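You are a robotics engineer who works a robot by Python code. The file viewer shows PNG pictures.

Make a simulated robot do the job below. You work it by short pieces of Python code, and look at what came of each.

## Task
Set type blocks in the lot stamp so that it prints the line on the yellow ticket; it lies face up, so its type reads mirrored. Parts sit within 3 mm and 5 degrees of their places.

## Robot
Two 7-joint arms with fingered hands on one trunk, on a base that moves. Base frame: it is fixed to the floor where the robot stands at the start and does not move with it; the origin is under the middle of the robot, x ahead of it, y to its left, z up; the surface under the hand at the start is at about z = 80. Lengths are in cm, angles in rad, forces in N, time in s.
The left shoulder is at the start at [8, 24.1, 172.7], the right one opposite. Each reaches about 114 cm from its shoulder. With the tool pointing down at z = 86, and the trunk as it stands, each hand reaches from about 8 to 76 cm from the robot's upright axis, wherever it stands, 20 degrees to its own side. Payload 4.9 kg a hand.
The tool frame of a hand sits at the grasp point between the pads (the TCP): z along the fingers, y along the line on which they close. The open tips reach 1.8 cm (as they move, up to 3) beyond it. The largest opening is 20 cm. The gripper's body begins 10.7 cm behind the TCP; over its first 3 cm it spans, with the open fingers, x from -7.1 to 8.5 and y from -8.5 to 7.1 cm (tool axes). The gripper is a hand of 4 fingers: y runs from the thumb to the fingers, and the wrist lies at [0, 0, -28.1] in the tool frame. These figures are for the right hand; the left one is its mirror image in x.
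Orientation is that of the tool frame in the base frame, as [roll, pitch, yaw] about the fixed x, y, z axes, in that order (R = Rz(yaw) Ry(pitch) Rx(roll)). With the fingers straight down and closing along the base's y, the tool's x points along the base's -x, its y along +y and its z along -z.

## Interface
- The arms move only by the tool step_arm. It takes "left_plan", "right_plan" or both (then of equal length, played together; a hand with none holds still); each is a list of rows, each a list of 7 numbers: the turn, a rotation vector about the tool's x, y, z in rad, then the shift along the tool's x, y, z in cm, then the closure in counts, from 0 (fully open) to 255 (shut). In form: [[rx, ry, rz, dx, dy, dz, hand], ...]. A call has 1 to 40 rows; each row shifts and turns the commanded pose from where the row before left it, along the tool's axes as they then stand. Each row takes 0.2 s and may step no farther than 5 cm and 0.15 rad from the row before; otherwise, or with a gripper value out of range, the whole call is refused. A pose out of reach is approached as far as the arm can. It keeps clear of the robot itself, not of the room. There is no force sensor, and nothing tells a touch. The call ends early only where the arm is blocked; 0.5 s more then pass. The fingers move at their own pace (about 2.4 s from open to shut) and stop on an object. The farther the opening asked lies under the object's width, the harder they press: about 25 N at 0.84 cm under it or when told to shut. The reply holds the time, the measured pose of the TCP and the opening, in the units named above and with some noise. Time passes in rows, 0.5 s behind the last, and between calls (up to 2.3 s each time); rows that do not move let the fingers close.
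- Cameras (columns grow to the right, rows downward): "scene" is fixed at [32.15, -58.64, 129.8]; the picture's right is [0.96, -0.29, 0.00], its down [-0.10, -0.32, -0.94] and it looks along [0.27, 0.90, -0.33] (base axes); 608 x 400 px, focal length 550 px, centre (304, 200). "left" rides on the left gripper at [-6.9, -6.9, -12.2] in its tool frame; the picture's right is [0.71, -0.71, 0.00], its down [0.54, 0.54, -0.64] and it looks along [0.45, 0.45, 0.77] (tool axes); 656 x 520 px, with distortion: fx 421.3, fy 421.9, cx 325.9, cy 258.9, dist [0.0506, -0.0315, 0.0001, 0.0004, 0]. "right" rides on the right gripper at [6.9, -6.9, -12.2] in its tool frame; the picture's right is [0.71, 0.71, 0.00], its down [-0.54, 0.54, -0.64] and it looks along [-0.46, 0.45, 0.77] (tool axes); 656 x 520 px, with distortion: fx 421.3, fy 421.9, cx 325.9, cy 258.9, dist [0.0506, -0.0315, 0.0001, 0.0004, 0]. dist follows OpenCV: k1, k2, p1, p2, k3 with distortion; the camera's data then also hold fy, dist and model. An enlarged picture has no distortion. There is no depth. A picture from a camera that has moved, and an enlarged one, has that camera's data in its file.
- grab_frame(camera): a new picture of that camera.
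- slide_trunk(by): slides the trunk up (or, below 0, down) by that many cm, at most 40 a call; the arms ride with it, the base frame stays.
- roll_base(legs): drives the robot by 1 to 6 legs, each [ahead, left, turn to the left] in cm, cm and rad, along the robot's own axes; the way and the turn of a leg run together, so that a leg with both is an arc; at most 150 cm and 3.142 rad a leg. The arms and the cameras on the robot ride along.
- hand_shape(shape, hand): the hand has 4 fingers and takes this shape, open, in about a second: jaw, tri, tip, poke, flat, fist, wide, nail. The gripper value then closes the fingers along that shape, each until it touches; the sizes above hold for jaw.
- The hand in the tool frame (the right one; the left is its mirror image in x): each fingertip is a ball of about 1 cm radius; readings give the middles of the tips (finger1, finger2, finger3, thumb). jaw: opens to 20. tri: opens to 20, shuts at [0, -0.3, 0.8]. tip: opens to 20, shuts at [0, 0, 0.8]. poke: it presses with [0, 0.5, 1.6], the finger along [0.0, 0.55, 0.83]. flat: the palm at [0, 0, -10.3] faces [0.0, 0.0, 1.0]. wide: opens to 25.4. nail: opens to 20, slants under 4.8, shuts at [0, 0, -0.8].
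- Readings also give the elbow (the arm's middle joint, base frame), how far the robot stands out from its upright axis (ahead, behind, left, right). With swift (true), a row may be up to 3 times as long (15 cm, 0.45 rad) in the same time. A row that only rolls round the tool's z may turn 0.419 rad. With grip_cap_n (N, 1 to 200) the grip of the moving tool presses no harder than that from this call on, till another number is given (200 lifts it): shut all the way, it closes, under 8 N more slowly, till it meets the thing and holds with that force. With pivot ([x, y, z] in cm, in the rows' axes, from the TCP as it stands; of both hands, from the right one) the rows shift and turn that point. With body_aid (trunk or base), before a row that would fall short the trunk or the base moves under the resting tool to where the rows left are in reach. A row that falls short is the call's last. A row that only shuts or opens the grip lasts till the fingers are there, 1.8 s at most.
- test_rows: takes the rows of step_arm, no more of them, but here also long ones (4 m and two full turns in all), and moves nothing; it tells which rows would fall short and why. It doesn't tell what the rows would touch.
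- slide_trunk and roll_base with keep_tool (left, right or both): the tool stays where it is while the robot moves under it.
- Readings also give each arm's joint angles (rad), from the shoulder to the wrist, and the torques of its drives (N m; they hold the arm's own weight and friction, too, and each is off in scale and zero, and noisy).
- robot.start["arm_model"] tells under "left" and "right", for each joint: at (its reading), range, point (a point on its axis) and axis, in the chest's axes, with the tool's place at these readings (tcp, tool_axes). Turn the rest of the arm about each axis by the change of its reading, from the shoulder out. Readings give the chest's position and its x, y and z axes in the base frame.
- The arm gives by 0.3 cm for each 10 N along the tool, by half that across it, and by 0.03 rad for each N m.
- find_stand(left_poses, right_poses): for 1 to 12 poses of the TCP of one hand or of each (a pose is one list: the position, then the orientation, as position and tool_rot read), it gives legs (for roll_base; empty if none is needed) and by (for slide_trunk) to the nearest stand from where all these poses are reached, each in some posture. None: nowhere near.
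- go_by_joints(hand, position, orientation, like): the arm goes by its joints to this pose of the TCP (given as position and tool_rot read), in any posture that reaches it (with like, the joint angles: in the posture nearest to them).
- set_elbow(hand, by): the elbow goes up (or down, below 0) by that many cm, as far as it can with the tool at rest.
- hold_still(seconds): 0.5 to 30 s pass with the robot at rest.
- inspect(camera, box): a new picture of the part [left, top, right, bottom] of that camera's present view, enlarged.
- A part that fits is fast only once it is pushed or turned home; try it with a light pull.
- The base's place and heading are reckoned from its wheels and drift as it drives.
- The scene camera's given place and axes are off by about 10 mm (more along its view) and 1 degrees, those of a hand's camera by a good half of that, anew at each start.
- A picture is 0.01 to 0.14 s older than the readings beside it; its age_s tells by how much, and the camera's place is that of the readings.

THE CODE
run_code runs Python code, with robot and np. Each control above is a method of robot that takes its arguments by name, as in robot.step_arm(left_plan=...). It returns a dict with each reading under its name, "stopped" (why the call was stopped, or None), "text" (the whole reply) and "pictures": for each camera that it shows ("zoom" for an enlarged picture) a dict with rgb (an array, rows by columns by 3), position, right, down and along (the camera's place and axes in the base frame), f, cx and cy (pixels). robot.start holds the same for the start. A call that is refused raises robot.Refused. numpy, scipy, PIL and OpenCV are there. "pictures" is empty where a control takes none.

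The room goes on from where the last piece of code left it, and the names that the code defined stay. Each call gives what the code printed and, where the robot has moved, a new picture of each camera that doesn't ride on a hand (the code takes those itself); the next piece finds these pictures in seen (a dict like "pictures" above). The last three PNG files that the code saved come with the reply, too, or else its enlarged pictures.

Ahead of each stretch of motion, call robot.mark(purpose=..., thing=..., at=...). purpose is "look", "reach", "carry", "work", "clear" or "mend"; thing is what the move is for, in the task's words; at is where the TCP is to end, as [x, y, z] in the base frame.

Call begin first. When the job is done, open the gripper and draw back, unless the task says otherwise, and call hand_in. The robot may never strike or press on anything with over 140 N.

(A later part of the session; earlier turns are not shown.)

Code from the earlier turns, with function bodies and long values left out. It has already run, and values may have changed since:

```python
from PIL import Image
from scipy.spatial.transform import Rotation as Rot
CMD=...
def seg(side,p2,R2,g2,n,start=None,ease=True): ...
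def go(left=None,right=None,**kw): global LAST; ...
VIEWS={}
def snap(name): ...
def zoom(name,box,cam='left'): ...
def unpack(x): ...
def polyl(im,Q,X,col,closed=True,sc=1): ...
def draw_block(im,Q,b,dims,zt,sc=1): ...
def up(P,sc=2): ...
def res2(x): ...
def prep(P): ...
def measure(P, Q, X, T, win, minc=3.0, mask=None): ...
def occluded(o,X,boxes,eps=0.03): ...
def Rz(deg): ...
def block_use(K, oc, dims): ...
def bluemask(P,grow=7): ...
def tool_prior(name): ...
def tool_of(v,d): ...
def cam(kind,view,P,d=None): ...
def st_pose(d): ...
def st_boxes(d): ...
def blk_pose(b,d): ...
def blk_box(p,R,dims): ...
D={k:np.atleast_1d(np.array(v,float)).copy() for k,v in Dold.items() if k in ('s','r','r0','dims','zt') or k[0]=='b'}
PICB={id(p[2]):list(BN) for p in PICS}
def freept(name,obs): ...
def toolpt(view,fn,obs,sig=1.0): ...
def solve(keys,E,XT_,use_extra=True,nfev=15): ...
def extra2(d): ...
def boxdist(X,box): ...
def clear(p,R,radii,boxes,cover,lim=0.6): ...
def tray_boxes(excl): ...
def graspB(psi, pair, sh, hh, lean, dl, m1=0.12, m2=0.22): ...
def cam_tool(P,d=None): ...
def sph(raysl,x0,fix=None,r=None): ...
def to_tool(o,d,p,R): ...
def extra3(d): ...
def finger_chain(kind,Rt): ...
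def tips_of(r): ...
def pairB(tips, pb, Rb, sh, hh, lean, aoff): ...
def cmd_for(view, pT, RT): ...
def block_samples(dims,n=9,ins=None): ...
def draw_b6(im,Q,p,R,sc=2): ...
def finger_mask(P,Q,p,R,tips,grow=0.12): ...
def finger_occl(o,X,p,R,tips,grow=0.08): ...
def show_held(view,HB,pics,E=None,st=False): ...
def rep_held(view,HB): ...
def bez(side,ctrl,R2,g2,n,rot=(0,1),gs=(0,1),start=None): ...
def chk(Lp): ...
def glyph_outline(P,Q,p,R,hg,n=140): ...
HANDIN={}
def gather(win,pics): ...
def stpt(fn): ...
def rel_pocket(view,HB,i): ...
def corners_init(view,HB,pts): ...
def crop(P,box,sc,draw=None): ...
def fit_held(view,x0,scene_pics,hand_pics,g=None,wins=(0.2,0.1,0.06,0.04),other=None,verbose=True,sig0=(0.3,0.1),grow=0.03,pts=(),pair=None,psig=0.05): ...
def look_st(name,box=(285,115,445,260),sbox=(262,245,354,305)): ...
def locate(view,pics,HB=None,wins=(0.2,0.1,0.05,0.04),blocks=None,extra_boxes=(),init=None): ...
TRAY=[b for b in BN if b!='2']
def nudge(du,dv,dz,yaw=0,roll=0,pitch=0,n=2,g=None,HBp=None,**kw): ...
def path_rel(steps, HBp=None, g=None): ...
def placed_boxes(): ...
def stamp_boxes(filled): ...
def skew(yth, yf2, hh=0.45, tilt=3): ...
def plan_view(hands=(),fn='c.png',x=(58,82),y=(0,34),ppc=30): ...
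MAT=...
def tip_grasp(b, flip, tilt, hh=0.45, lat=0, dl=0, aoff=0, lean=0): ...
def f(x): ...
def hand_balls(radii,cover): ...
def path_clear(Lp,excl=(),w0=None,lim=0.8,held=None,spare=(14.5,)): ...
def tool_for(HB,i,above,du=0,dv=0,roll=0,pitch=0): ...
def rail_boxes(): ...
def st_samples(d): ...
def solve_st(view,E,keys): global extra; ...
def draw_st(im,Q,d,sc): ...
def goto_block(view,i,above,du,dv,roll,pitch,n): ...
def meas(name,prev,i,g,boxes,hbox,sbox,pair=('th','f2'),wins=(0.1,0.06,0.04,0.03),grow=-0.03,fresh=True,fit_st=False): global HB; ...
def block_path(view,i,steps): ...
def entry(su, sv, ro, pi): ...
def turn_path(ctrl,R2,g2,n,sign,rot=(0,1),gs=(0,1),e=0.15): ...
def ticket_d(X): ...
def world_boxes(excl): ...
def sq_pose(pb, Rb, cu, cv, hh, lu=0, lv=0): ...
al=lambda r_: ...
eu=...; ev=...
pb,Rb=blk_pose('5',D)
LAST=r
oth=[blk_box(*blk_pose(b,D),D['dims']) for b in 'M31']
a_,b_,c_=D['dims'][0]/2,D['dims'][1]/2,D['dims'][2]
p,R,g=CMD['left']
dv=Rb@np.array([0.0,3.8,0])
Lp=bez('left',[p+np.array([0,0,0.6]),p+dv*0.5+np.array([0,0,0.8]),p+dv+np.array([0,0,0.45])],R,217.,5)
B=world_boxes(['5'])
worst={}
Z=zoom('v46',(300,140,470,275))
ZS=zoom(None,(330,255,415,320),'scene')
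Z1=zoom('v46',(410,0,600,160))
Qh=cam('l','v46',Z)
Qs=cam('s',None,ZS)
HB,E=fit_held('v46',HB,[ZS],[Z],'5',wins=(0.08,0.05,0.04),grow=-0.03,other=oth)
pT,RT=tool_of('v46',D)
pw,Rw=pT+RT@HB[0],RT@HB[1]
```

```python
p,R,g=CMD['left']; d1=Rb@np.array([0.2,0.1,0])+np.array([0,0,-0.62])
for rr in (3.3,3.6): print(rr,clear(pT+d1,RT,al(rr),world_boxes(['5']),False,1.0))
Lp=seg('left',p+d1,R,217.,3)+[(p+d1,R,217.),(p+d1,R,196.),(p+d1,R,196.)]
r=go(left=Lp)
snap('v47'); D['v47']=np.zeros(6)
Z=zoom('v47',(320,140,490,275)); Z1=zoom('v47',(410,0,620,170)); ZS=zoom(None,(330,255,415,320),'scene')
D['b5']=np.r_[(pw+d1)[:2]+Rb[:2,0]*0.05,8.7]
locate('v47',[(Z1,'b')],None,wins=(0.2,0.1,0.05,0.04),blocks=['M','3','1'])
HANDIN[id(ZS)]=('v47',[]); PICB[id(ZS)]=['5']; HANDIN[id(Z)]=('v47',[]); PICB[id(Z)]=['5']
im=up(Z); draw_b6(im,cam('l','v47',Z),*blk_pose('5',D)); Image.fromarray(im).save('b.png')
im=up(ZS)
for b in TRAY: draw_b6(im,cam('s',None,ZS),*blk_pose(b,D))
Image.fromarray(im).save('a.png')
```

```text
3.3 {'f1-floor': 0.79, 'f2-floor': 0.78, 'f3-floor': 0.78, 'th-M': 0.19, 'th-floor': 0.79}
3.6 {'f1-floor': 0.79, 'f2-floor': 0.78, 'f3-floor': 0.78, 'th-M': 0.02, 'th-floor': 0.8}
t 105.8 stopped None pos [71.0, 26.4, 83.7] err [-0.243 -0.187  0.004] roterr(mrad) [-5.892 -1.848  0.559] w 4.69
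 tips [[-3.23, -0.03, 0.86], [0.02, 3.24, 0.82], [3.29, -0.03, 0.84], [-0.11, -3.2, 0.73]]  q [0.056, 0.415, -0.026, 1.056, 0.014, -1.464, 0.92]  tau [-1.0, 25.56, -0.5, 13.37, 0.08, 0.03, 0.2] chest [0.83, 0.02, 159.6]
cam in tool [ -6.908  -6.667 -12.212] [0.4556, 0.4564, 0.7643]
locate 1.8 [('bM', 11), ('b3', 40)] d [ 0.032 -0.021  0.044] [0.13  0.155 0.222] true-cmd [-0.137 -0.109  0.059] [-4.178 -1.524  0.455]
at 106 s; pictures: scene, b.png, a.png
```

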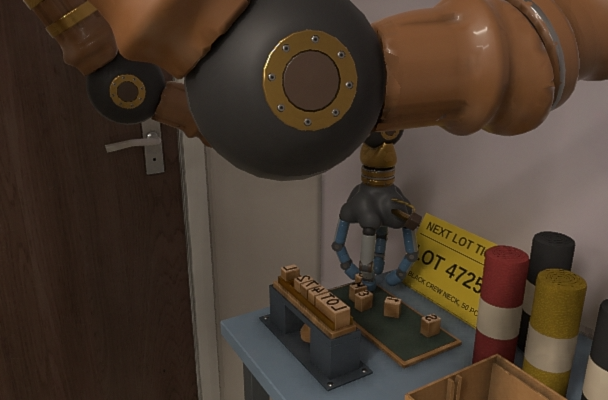

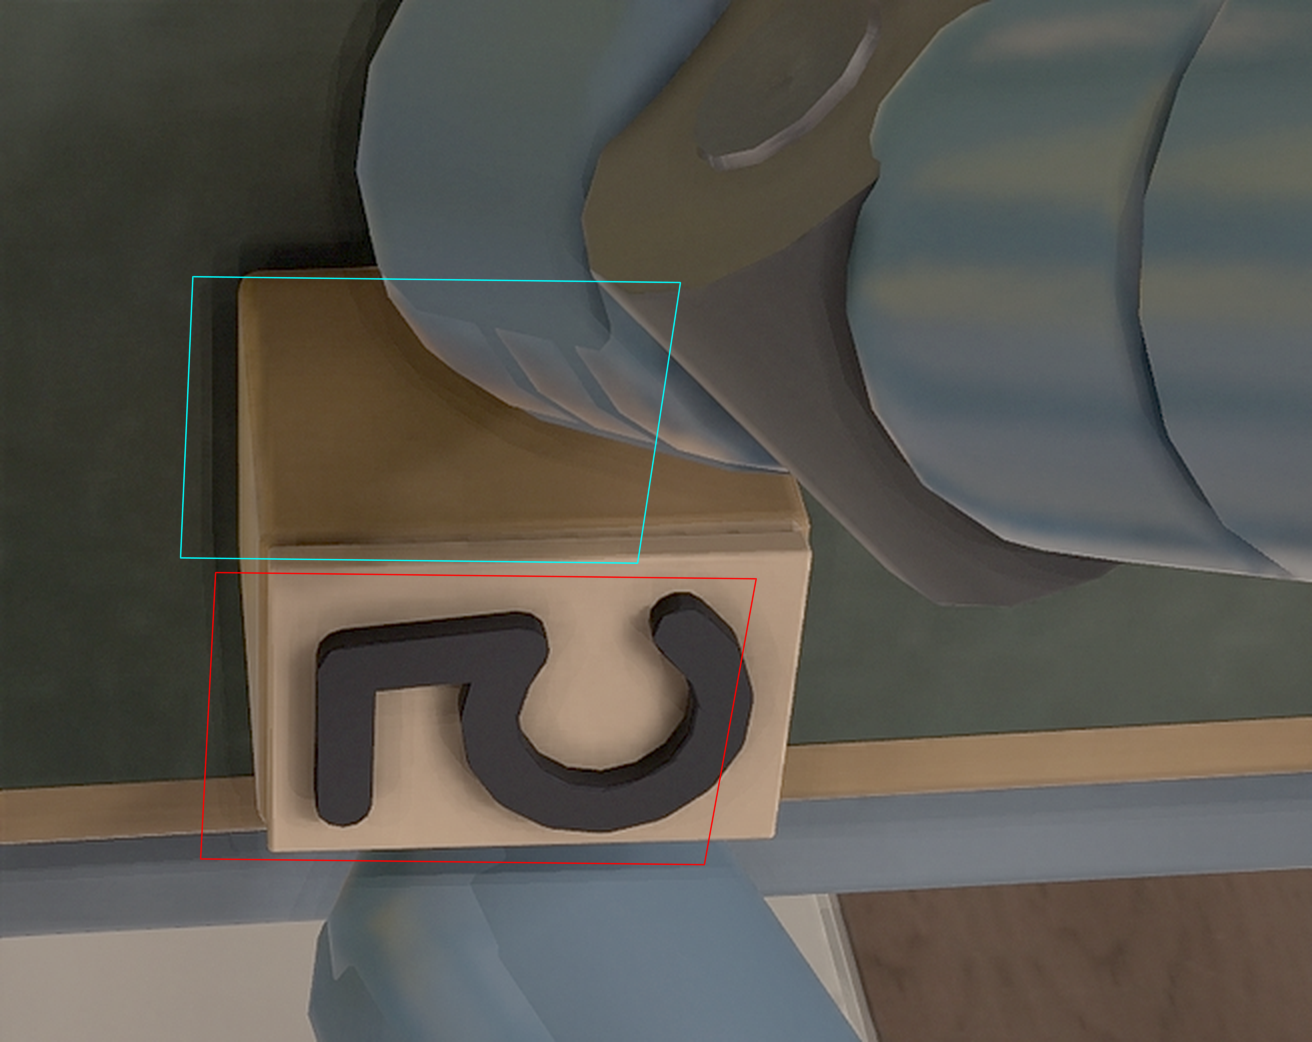

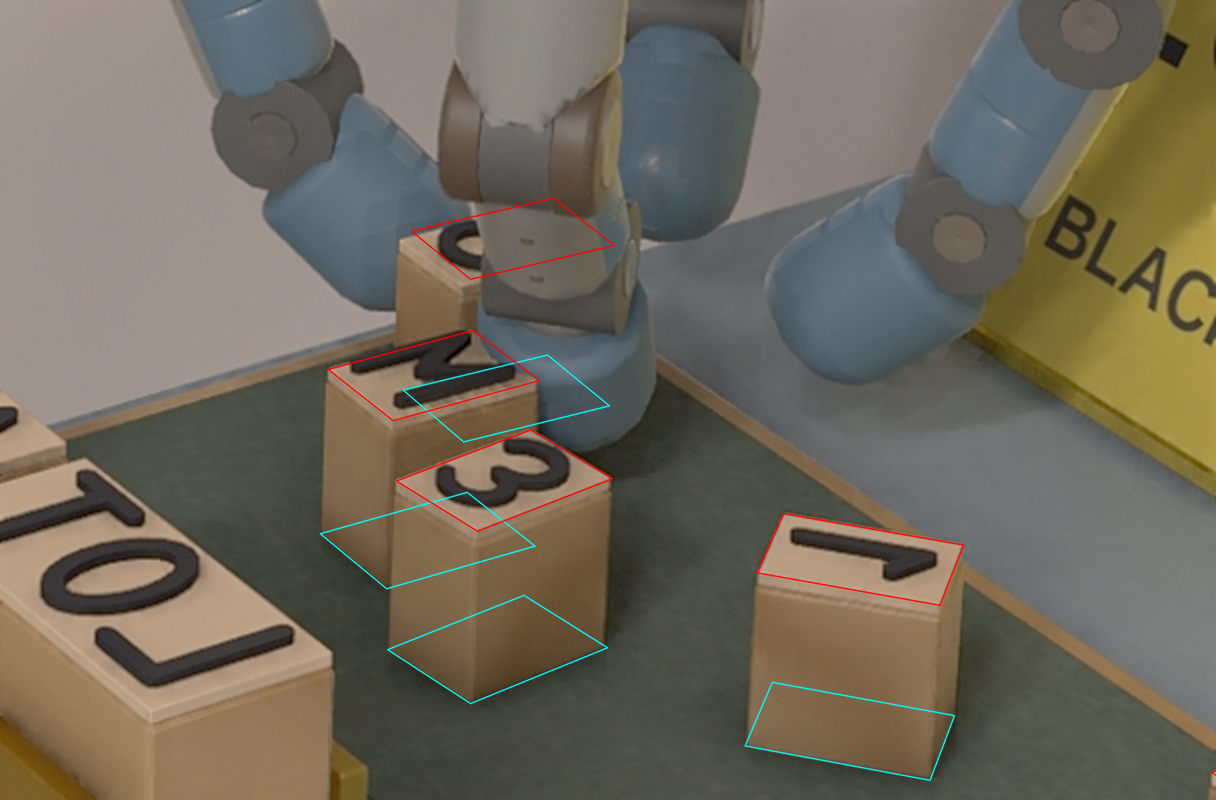

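```python
pT,RT=tool_of('v47',D); pb,Rb=blk_pose('5',D); Qh=cam('l','v47',Z); Qs=cam('s',None,ZS)
H0=(RT.T@(pb-pT),RT.T@Rb)
H0=corners_init('v47',H0,[(Qh,[a_,-b_,0],(276,566)),(Qh,[a_,b_,0],(268,852)),(Qh,[-a_,b_,0],(775,836)),(Qh,[-a_,-b_,0],(812,550)),(Qh,[a_,-b_,-c_],(238,268)),(Qs,[-a_,b_,0],(398,240)),(Qs,[-a_,-b_,0],(461,287))])
H0,E=fit_held('v47',H0,[ZS],[Z],'5',wins=(0.08,0.05,0.04),grow=-0.03,other=oth); rep_held('v47',H0)
pw,Rw=pT+RT@H0[0],RT@H0[1]; print(pw)
D['b5']=np.r_[pw[:2],np.degrees(np.arctan2(Rw[1,0],Rw[0,0]))]; pb,Rb=blk_pose('5',D)
show_held('v47',H0,[('s',ZS),('l',Z)],E)
B=world_boxes([])
for cv_ in (2.295,2.4,2.5):
    pg,Rg=sq_pose(pb,Rb,0,cv_,0.45); print(cv_,clear(pg,Rg,al(3.58),B,False,1.0))
print('now',clear(pT,RT,al(3.24),B,False,1.0))
```

```text
init [ 0.198 -0.242  0.087  0.01  -0.024 -0.046] [-4.9 -0.2 -2.4  1.7  1.3  1.8  4.4 -1.2 -0.2 -1.3 -3.3  2.3 -1.9  2.1]
held cost 16.6 n [73, 310] sd [0.008 0.005 0.01 ] [0.178 0.2   0.178]
in tool [ 1.595 -1.452 -0.046] world euler [-0.123 -0.467 11.134]
  f1 [ 4.342 -2.527 -0.94 ]
  f2 [ 4.484  2.081 -0.902]
  f3 [-0.139  2.209 -0.885]
  th [-0.104 -2.44  -0.775]
[68.964 26.22  83.8  ]
2.295 {'f1-5': 0.23, 'th-5': 0.23, 'th-M': 0.51}
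2.4 {'f1-5': 0.23, 'th-5': 0.23, 'th-M': 0.61}
2.5 {'f1-5': 0.23, 'th-5': 0.23, 'th-M': 0.71}
now {'f1-floor': 0.76, 'f2-floor': 0.75, 'f3-5': 0.29, 'f3-floor': 0.75, 'th-5': 0.49, 'th-M': 0.17, 'th-floor': 0.76}
at 106 s; pictures: a.png, b.png
```

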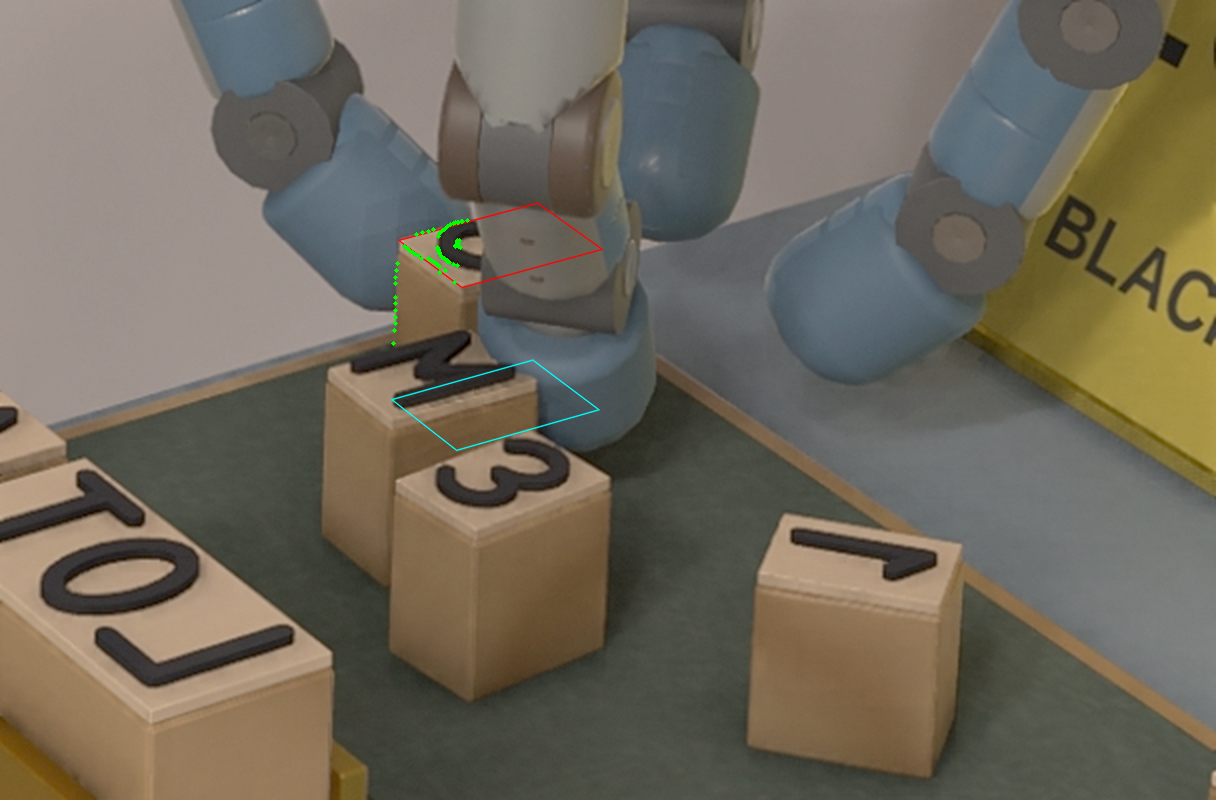

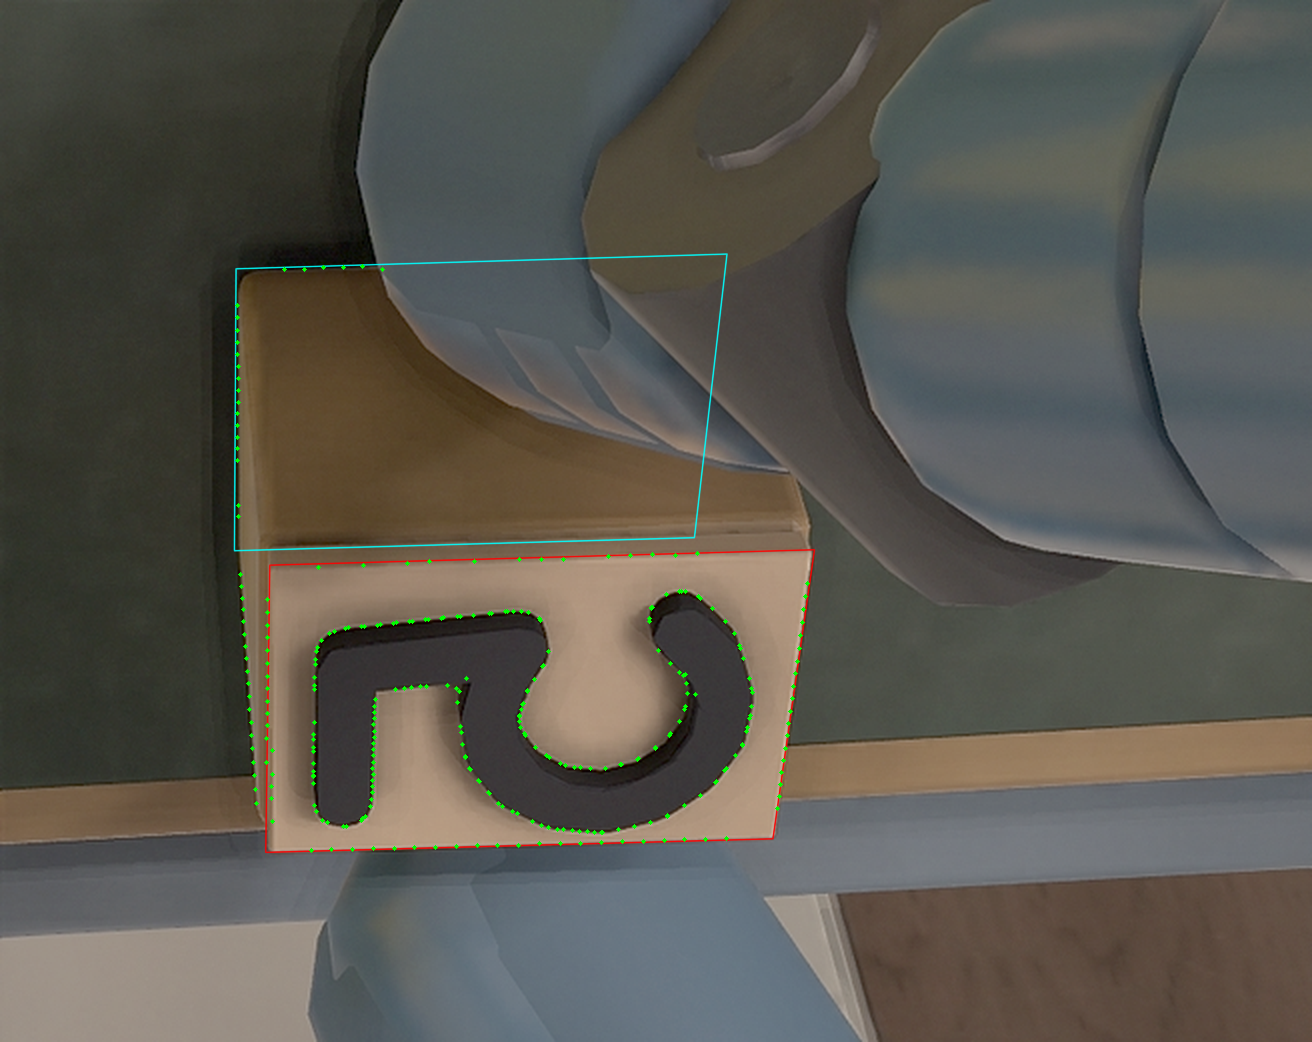

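```python
pg,Rg=sq_pose(pb,Rb,0,2.33,0.48); pc,Rc=cmd_for('v47',pg,Rg)
p,R,g=CMD['left']; hov=pc+np.array([0,0,1.35])
Lp=bez('left',[p+np.array([0.15,-0.05,2.6]),p+np.array([0,0,3.6])+(hov-p)*[0.25,0.25,0],hov+np.array([0,0,1.9]),hov],Rc,184.,9,gs=(0.3,0.45))
worst={}
for j,(q,Rq,gq) in enumerate(Lp):
    for k,v in clear(q+(pT-p),Rq,al(20*(1-gq/255)/2+0.98),B,False,1.0).items():
        if v<worst.get(k,(9,))[0]: worst[k]=(v,j)
print(worst); print(np.array([q[0] for q in Lp]).round(2).tolist())
assert min(v[0] for v in worst.values())>0.18
robot.mark(purpose='reach',thing='type block 5, by its end faces',at=[float(x) for x in pg])
r=go(left=Lp)
snap('v48'); D['v48']=np.zeros(6)
Image.fromarray(up(VIEWS['v48']['P'])).save('c.png')
Z=zoom('v48',(250,90,410,220)); Z1=zoom('v48',(350,0,540,150)); ZS=zoom(None,(325,252,410,317),'scene')
locate('v48',[(Z1,'b'),(Z,'b')],None,wins=(0.3,0.15,0.08,0.05,0.04))
pT,RT=tool_of('v48',D)
print({k:(Rb.T@(pT+RT@t-pb)).round(2).tolist() for k,t in tips_of(LAST).items()})
im=up(Z); draw_b6(im,cam('l','v48',Z),*blk_pose('5',D)); Image.fromarray(im).save('b.png')
im=up(ZS)
for b in TRAY: draw_b6(im,cam('s',None,ZS),*blk_pose(b,D))
Image.fromarray(im).save('a.png')
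```

```text
{'f3-5': (0.32, 0), 'th-5': (0.51, 1), 'th-M': (0.29, 0), 'f1-5': (0.54, 8)}
[[71.26, 26.58, 84.07], [71.24, 26.61, 84.67], [71.12, 26.71, 85.45], [70.77, 26.98, 86.25], [70.13, 27.48, 86.75], [69.4, 28.03, 86.75], [68.88, 28.43, 86.32], [68.68, 28.59, 85.78], [68.65, 28.62, 85.41]]
t 108.0 stopped None pos [68.39, 28.6, 85.43] err [-0.262 -0.015  0.022] roterr(mrad) [ 1.604 -6.705 -2.074] w 5.72
 tips [[-3.69, -0.05, 0.83], [0.04, 3.73, 0.75], [3.72, 0.03, 0.84], [-0.02, -3.66, 0.82]]  q [0.082, 0.339, -0.012, 1.21, 0.0, -1.539, 0.908]  tau [0.31, 24.09, -0.65, 13.45, 0.09, 0.23, 0.1] chest [0.82, 0.03, 159.6]
cam in tool [ -6.993  -6.767 -12.125] [0.455, 0.4545, 0.7658]
locate 9.4 [('b5', 13), ('bM', 56), ('b5', 54)] d [ 0.077 -0.004  0.011] [ 0.024 -0.057  0.469] true-cmd [-0.111  0.001 -0.01 ] [ 1.848 -5.785 -2.34 ]
{'f1': [2.62, -0.21, 0.77], 'f2': [2.67, 5.1, 0.88], 'f3': [-2.55, 5.1, 0.76], 'th': [-2.53, -0.16, 0.75]}
at 108 s; pictures: scene, c.png, b.png, a.png
```

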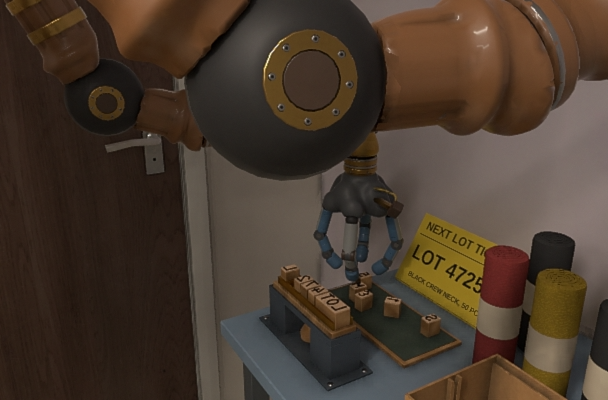

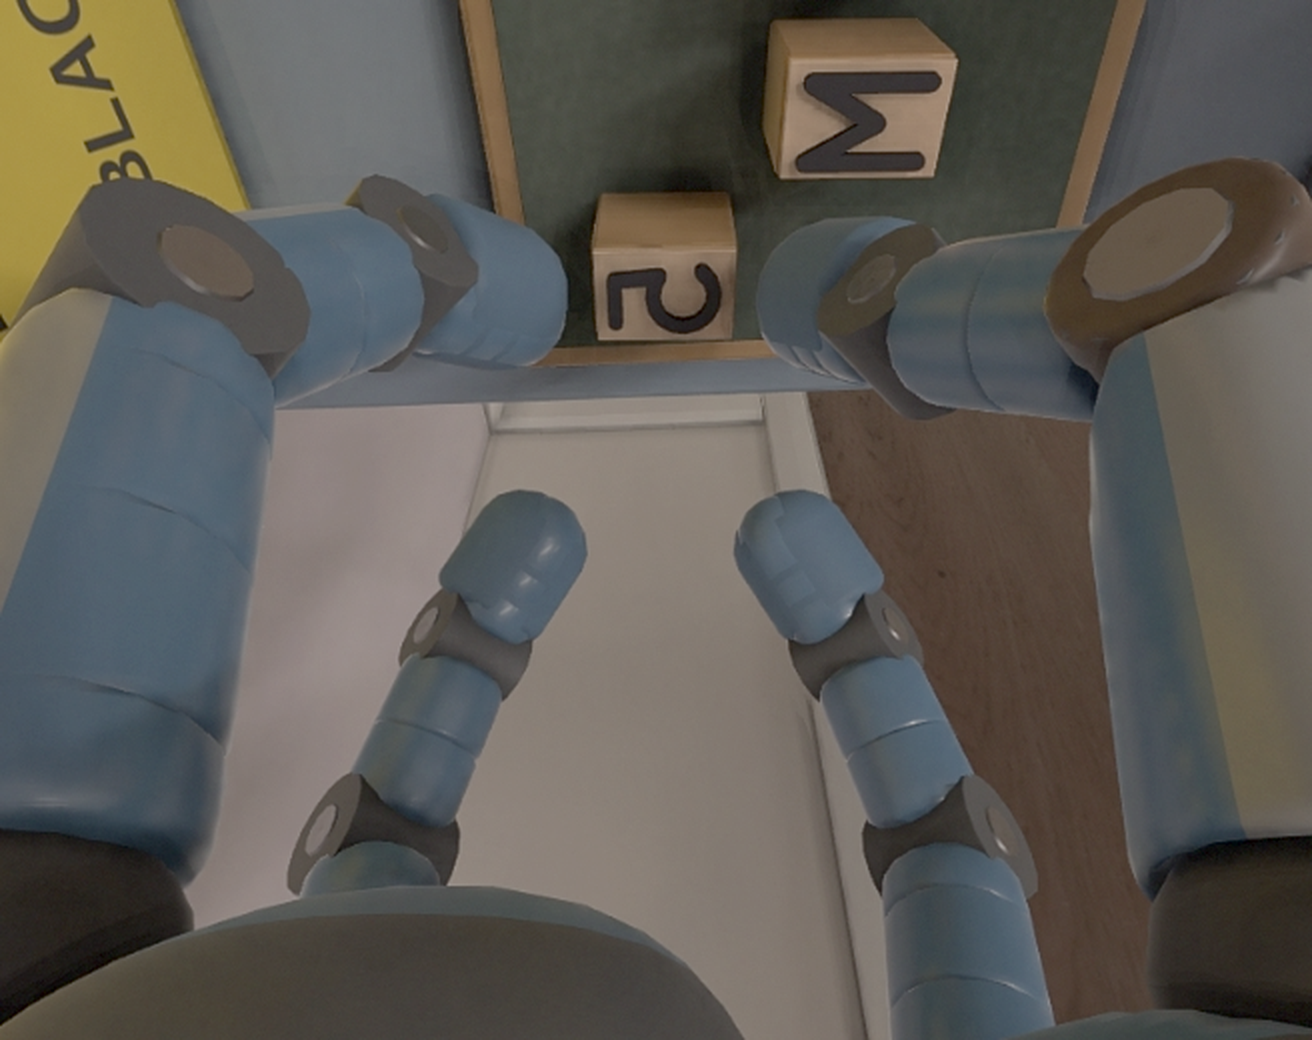

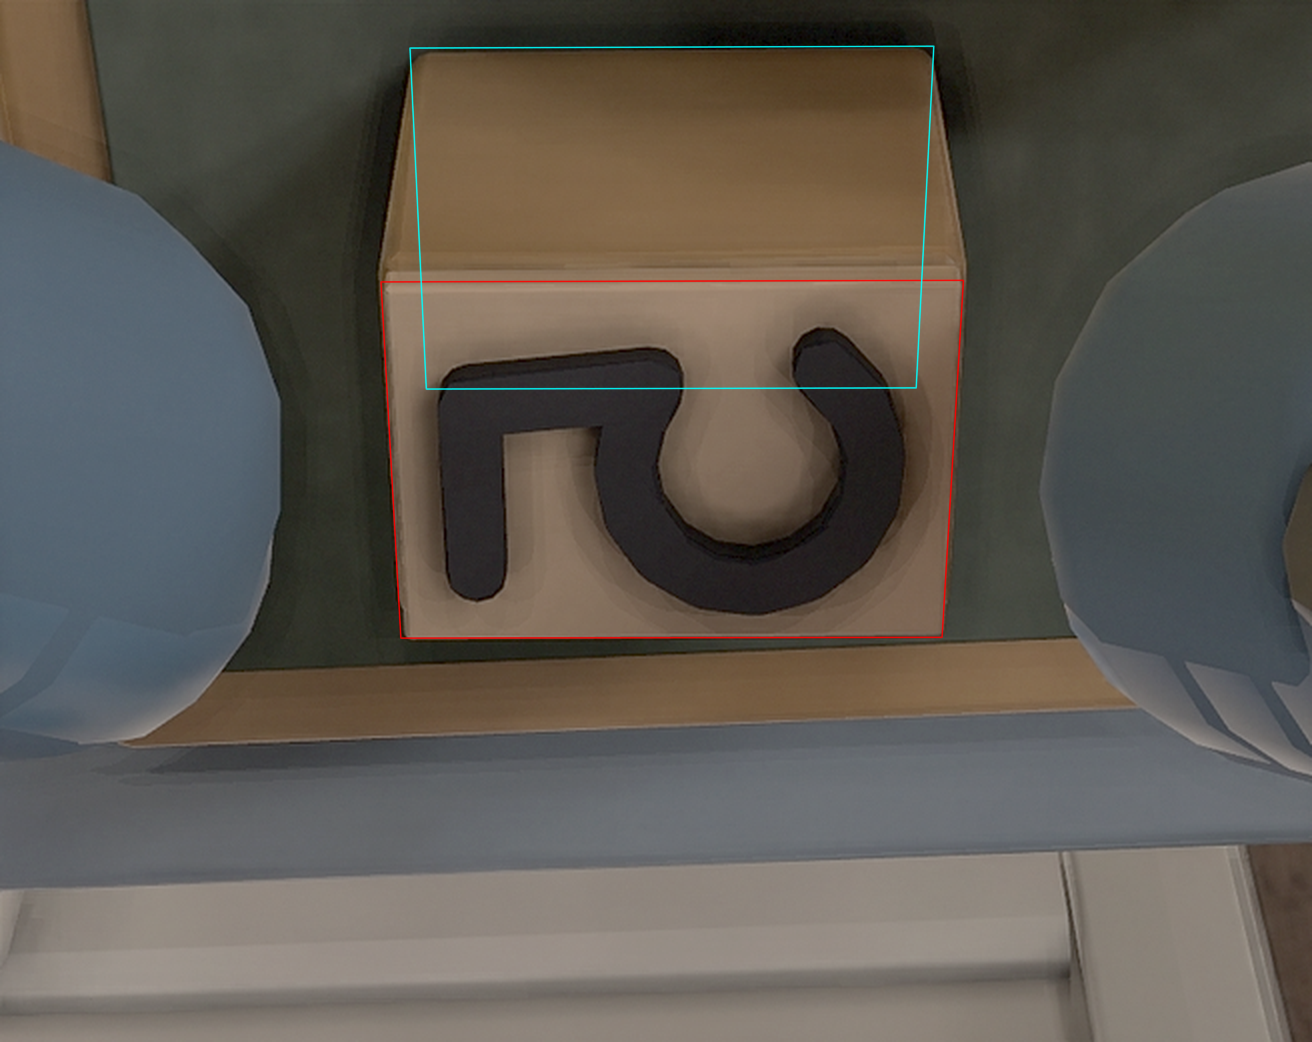

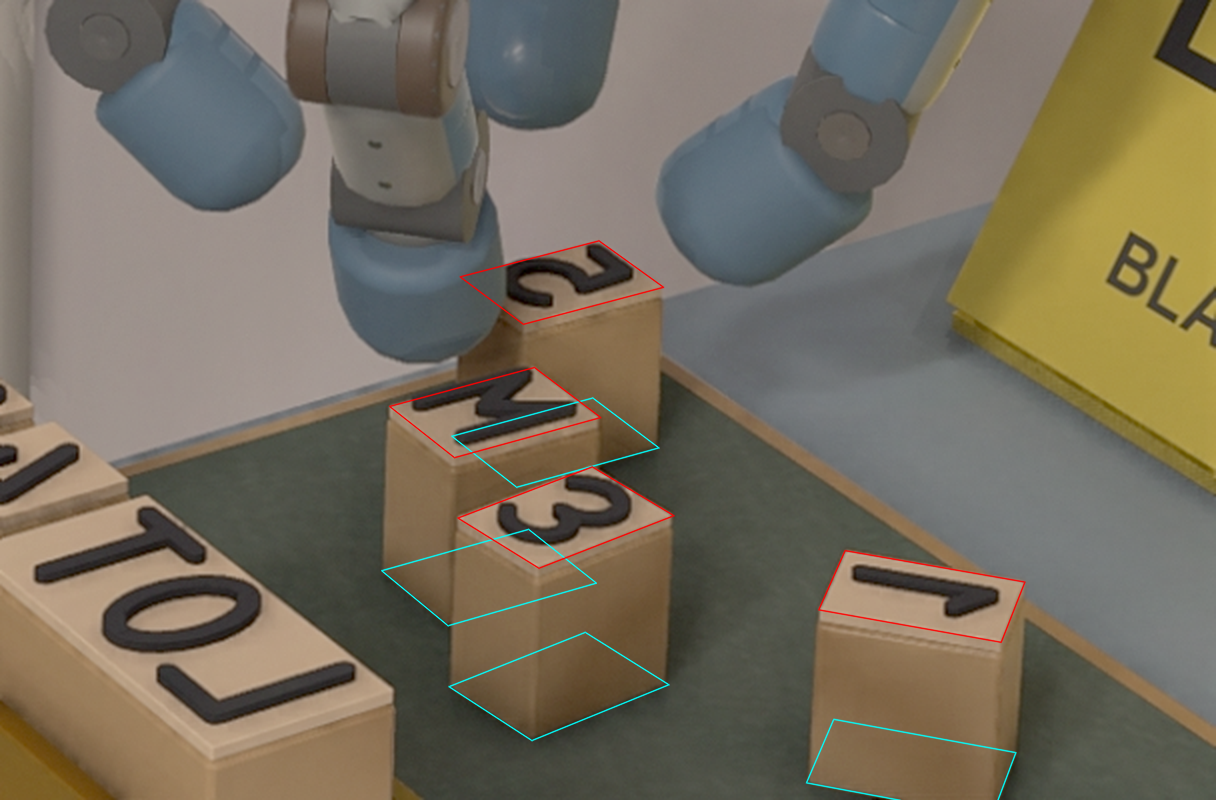

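```python
p,R,g=CMD['left']; dlt=Rb@np.array([-0.04,-0.08,-1.28])
Lp=seg('left',p+dlt,R,184.,3)+[(p+dlt,R,184.),(p+dlt,R,204.)]
r=go(left=Lp,grip_cap_n=10)
TRAY.remove('5')
snap('v49'); D['v49']=np.zeros(6)
Z=zoom('v49',(250,110,410,240)); Z1=zoom('v49',(350,0,540,150)); ZS=zoom(None,(325,252,410,317),'scene')
pT,RT=tool_of('v49',D); HB=(RT.T@(pb+Rb@np.array([0,0.35,0.1])-pT),RT.T@Rb)
locate('v49',[(Z1,'b')],HB,init='v48')
HB,E=fit_held('v49',HB,[ZS],[Z],None,wins=(0.3,0.2,0.1),grow=-0.03,other=oth,pair=('th','f1'),psig=0.1)
HB,E=fit_held('v49',HB,[ZS],[Z],'5',wins=(0.1,0.06,0.04),grow=-0.03,other=oth,pair=('th','f1'),psig=0.15); rep_held('v49',HB)
show_held('v49',HB,[('s',ZS),('l',Z)],E)
```

```text
t 110.4 stopped None pos [68.47, 28.49, 84.04] err [-0.158 -0.039 -0.088] roterr(mrad) [ 1.604 -6.705 -2.074] w 4.01
 tips [[-2.64, 0.45, 0.61], [0.0, 1.91, 0.35], [1.64, 0.0, 0.32], [0.03, -2.82, 0.68]]  q [0.08, 0.342, -0.014, 1.171, -0.002, -1.504, 0.909]  tau [-0.46, 24.44, -0.59, 13.39, 0.1, 0.04, 0.07] chest [0.81, 0.02, 159.6]
cam in tool [ -6.841  -6.917 -12.216] [0.4539, 0.4563, 0.7654]
locate 4.5 [('bM', 60)] d [ 0.074 -0.004  0.049] [-0.306  0.229  0.254] true-cmd [-0.099 -0.036 -0.034] [ 2.141 -6.931 -2.408]
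held cost 30.1 n [36, 105] sd [0.007 0.006 0.011] [0.175 0.174 0.214]
held cost 32.2 n [159, 314] sd [0.005 0.005 0.009] [0.138 0.131 0.19 ]
in tool [-1.346 -1.272  0.121] world euler [ 2.342 -1.845 20.068]
  f1 [ 2.141 -0.059 -0.541]
  f2 [ 1.782  2.944 -0.382]
  f3 [-0.725  3.156 -0.297]
  th [-2.074  0.188 -0.515]
at 110 s; pictures: scene, a.png, b.png
```

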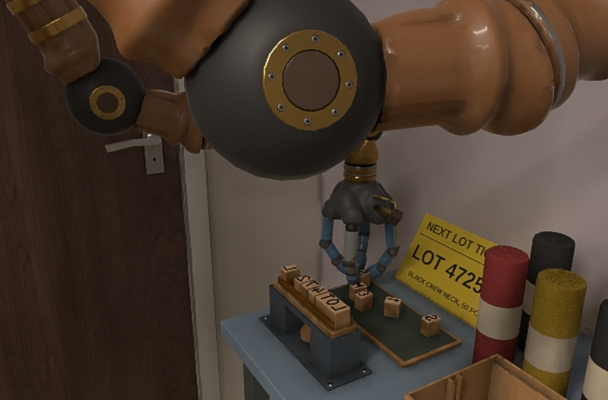

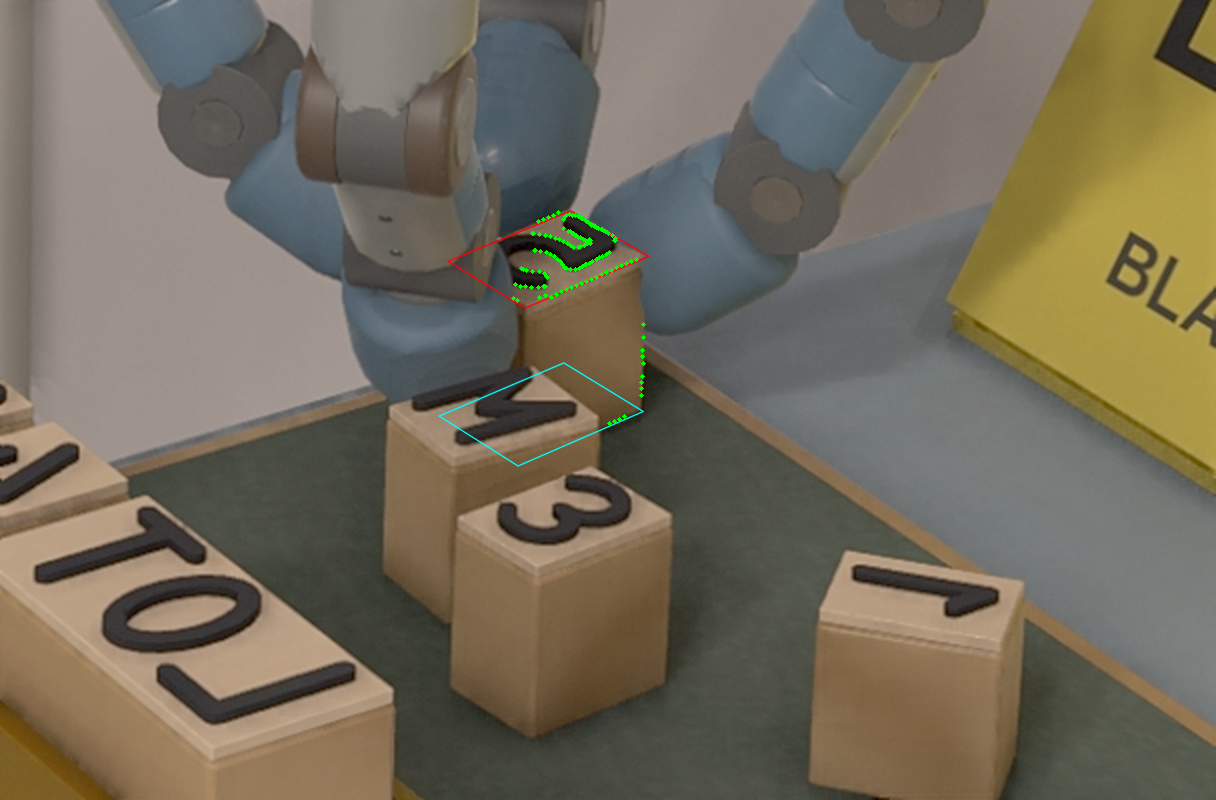

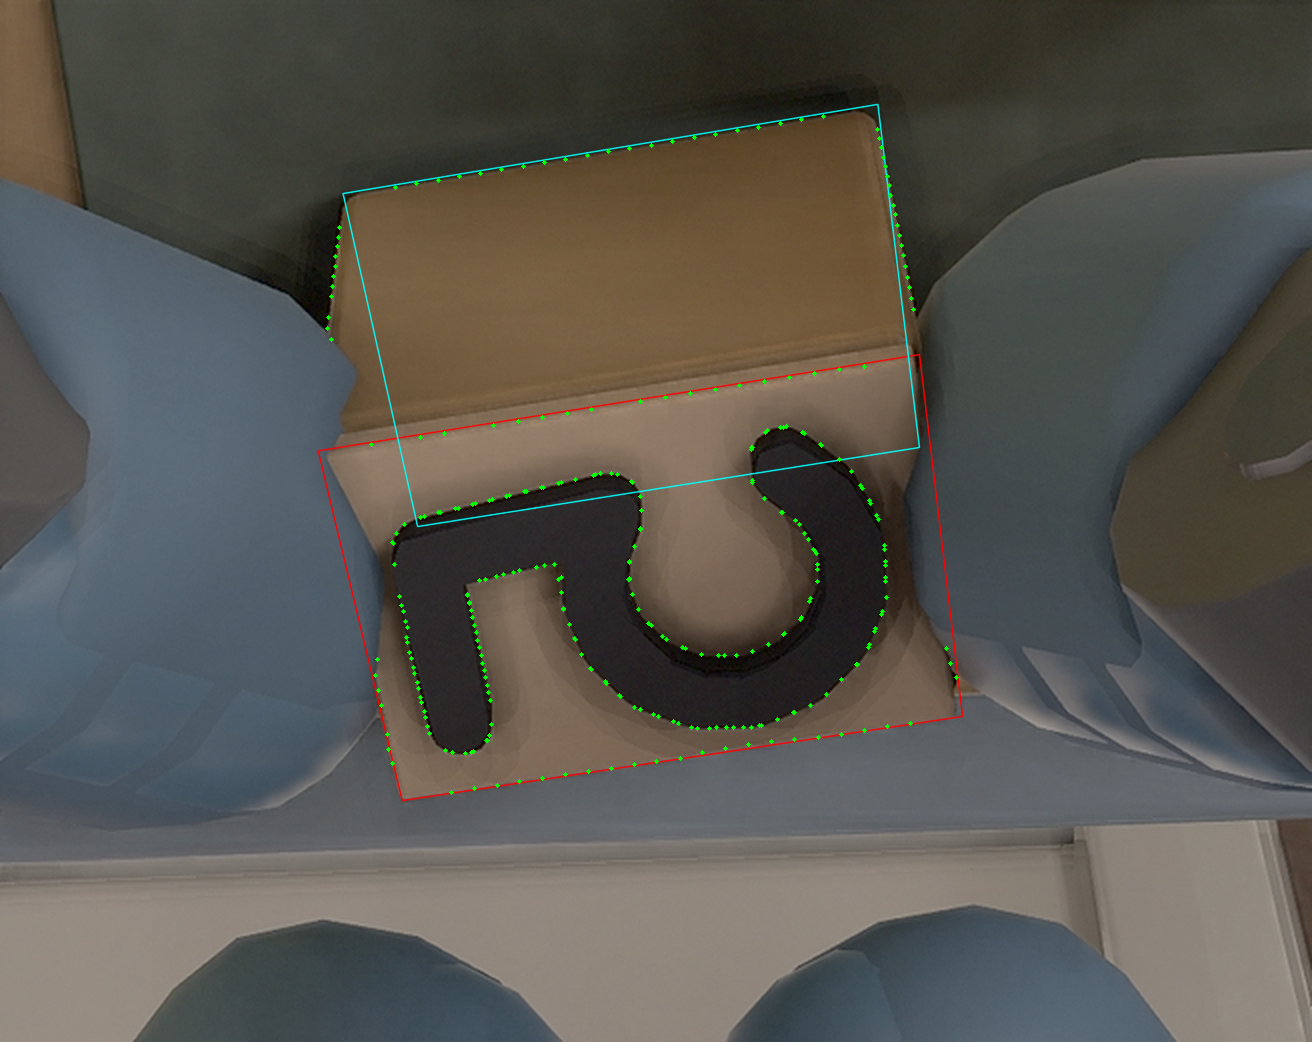

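```python
HB49=HB
pT,RT=tool_of('v49',D)
Rset=RT.T@Rb@Rot.from_euler('xyz',[1.5,-0.8,1.5],degrees=True).as_matrix()
HBs=(np.array([-1.52,-1.5,0.27]),Rset)
pE,RE=tool_for(HBs,4,2.45,0.05,0.05,3,-2); pe=pE-np.array([-0.1,0.02,-0.05])
p,R,g=CMD['left']
Lp=bez('left',[p+np.array([0,0,10]),np.array([60,24,98.5]),pe+np.array([0.3,0.1,3.5]),pe],RE,204.,21,rot=(0.15,0.9))
B=world_boxes([]); worst={}
cs=np.array([[a*1.3,b*0.9,z] for a in(1,0,-1) for b in (1,0,-1) for z in (-2.73,-1.8)])
for j,(q,Rq,gq) in enumerate(Lp):
    for rr in (2.0,3.0):
        for k,v in clear(q,Rq,al(rr),B,False,1.5).items():
            if v<worst.get(k,(9,))[0]: worst[k]=(v,j)
    X=q+(HBs[0]+cs@HBs[1].T)@Rq.T
    for k,b in B.items():
        v=round(float((boxdist(X,b) if not callable(b) else b(X)).min()),2)
        if k!='floor' and v<1.5 and v<worst.get('blk-'+k,(9,))[0]: worst['blk-'+k]=(v,j)
print(worst); chk(Lp)
assert min(v[0] for v in worst.values())>0.3
robot.mark(purpose='carry',thing='type block 5',at=[float(x) for x in tool_for(HBs,4,-1.05)[0]])
r=go(left=Lp)
snap('v50'); D['v50']=np.zeros(6)
Image.fromarray(up(VIEWS['v50']['P'])).save('c.png')
Z=zoom('v50',(250,100,410,230)); ZS=zoom(None,(258,230,350,298),'scene'); Image.fromarray(up(Z)).save('b.png'); Image.fromarray(up(ZS)).save('a.png')
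```

```text
{'th-M': (1.07, 0), 'blk-M': (1.34, 3), 'blk-p3': (0.73, 20), 'blk-p5': (0.81, 20)}
rows 21 max turn 0.003 max step 1.7
t 115.1 stopped None pos [53.05, 19.32, 94.69] err [-0.135 -0.278  0.082] roterr(mrad) [-2.98  -4.952 -2.364] w 4.04
 tips [[-2.81, 0.09, 0.78], [0.01, 2.65, 0.57], [2.49, 0.1, 0.55], [0.01, -2.96, 0.77]]  q [-0.042, -0.014, -0.082, 1.88, -0.04, -1.841, 1.105]  tau [-0.19, 13.78, -0.57, 13.77, 0.07, 0.08, 0.1] chest [0.65, -0.05, 159.7]
cam in tool [ -6.889  -6.743 -12.067] [0.456, 0.4545, 0.7651]
at 115 s; pictures: scene, c.png, b.png, a.png
```

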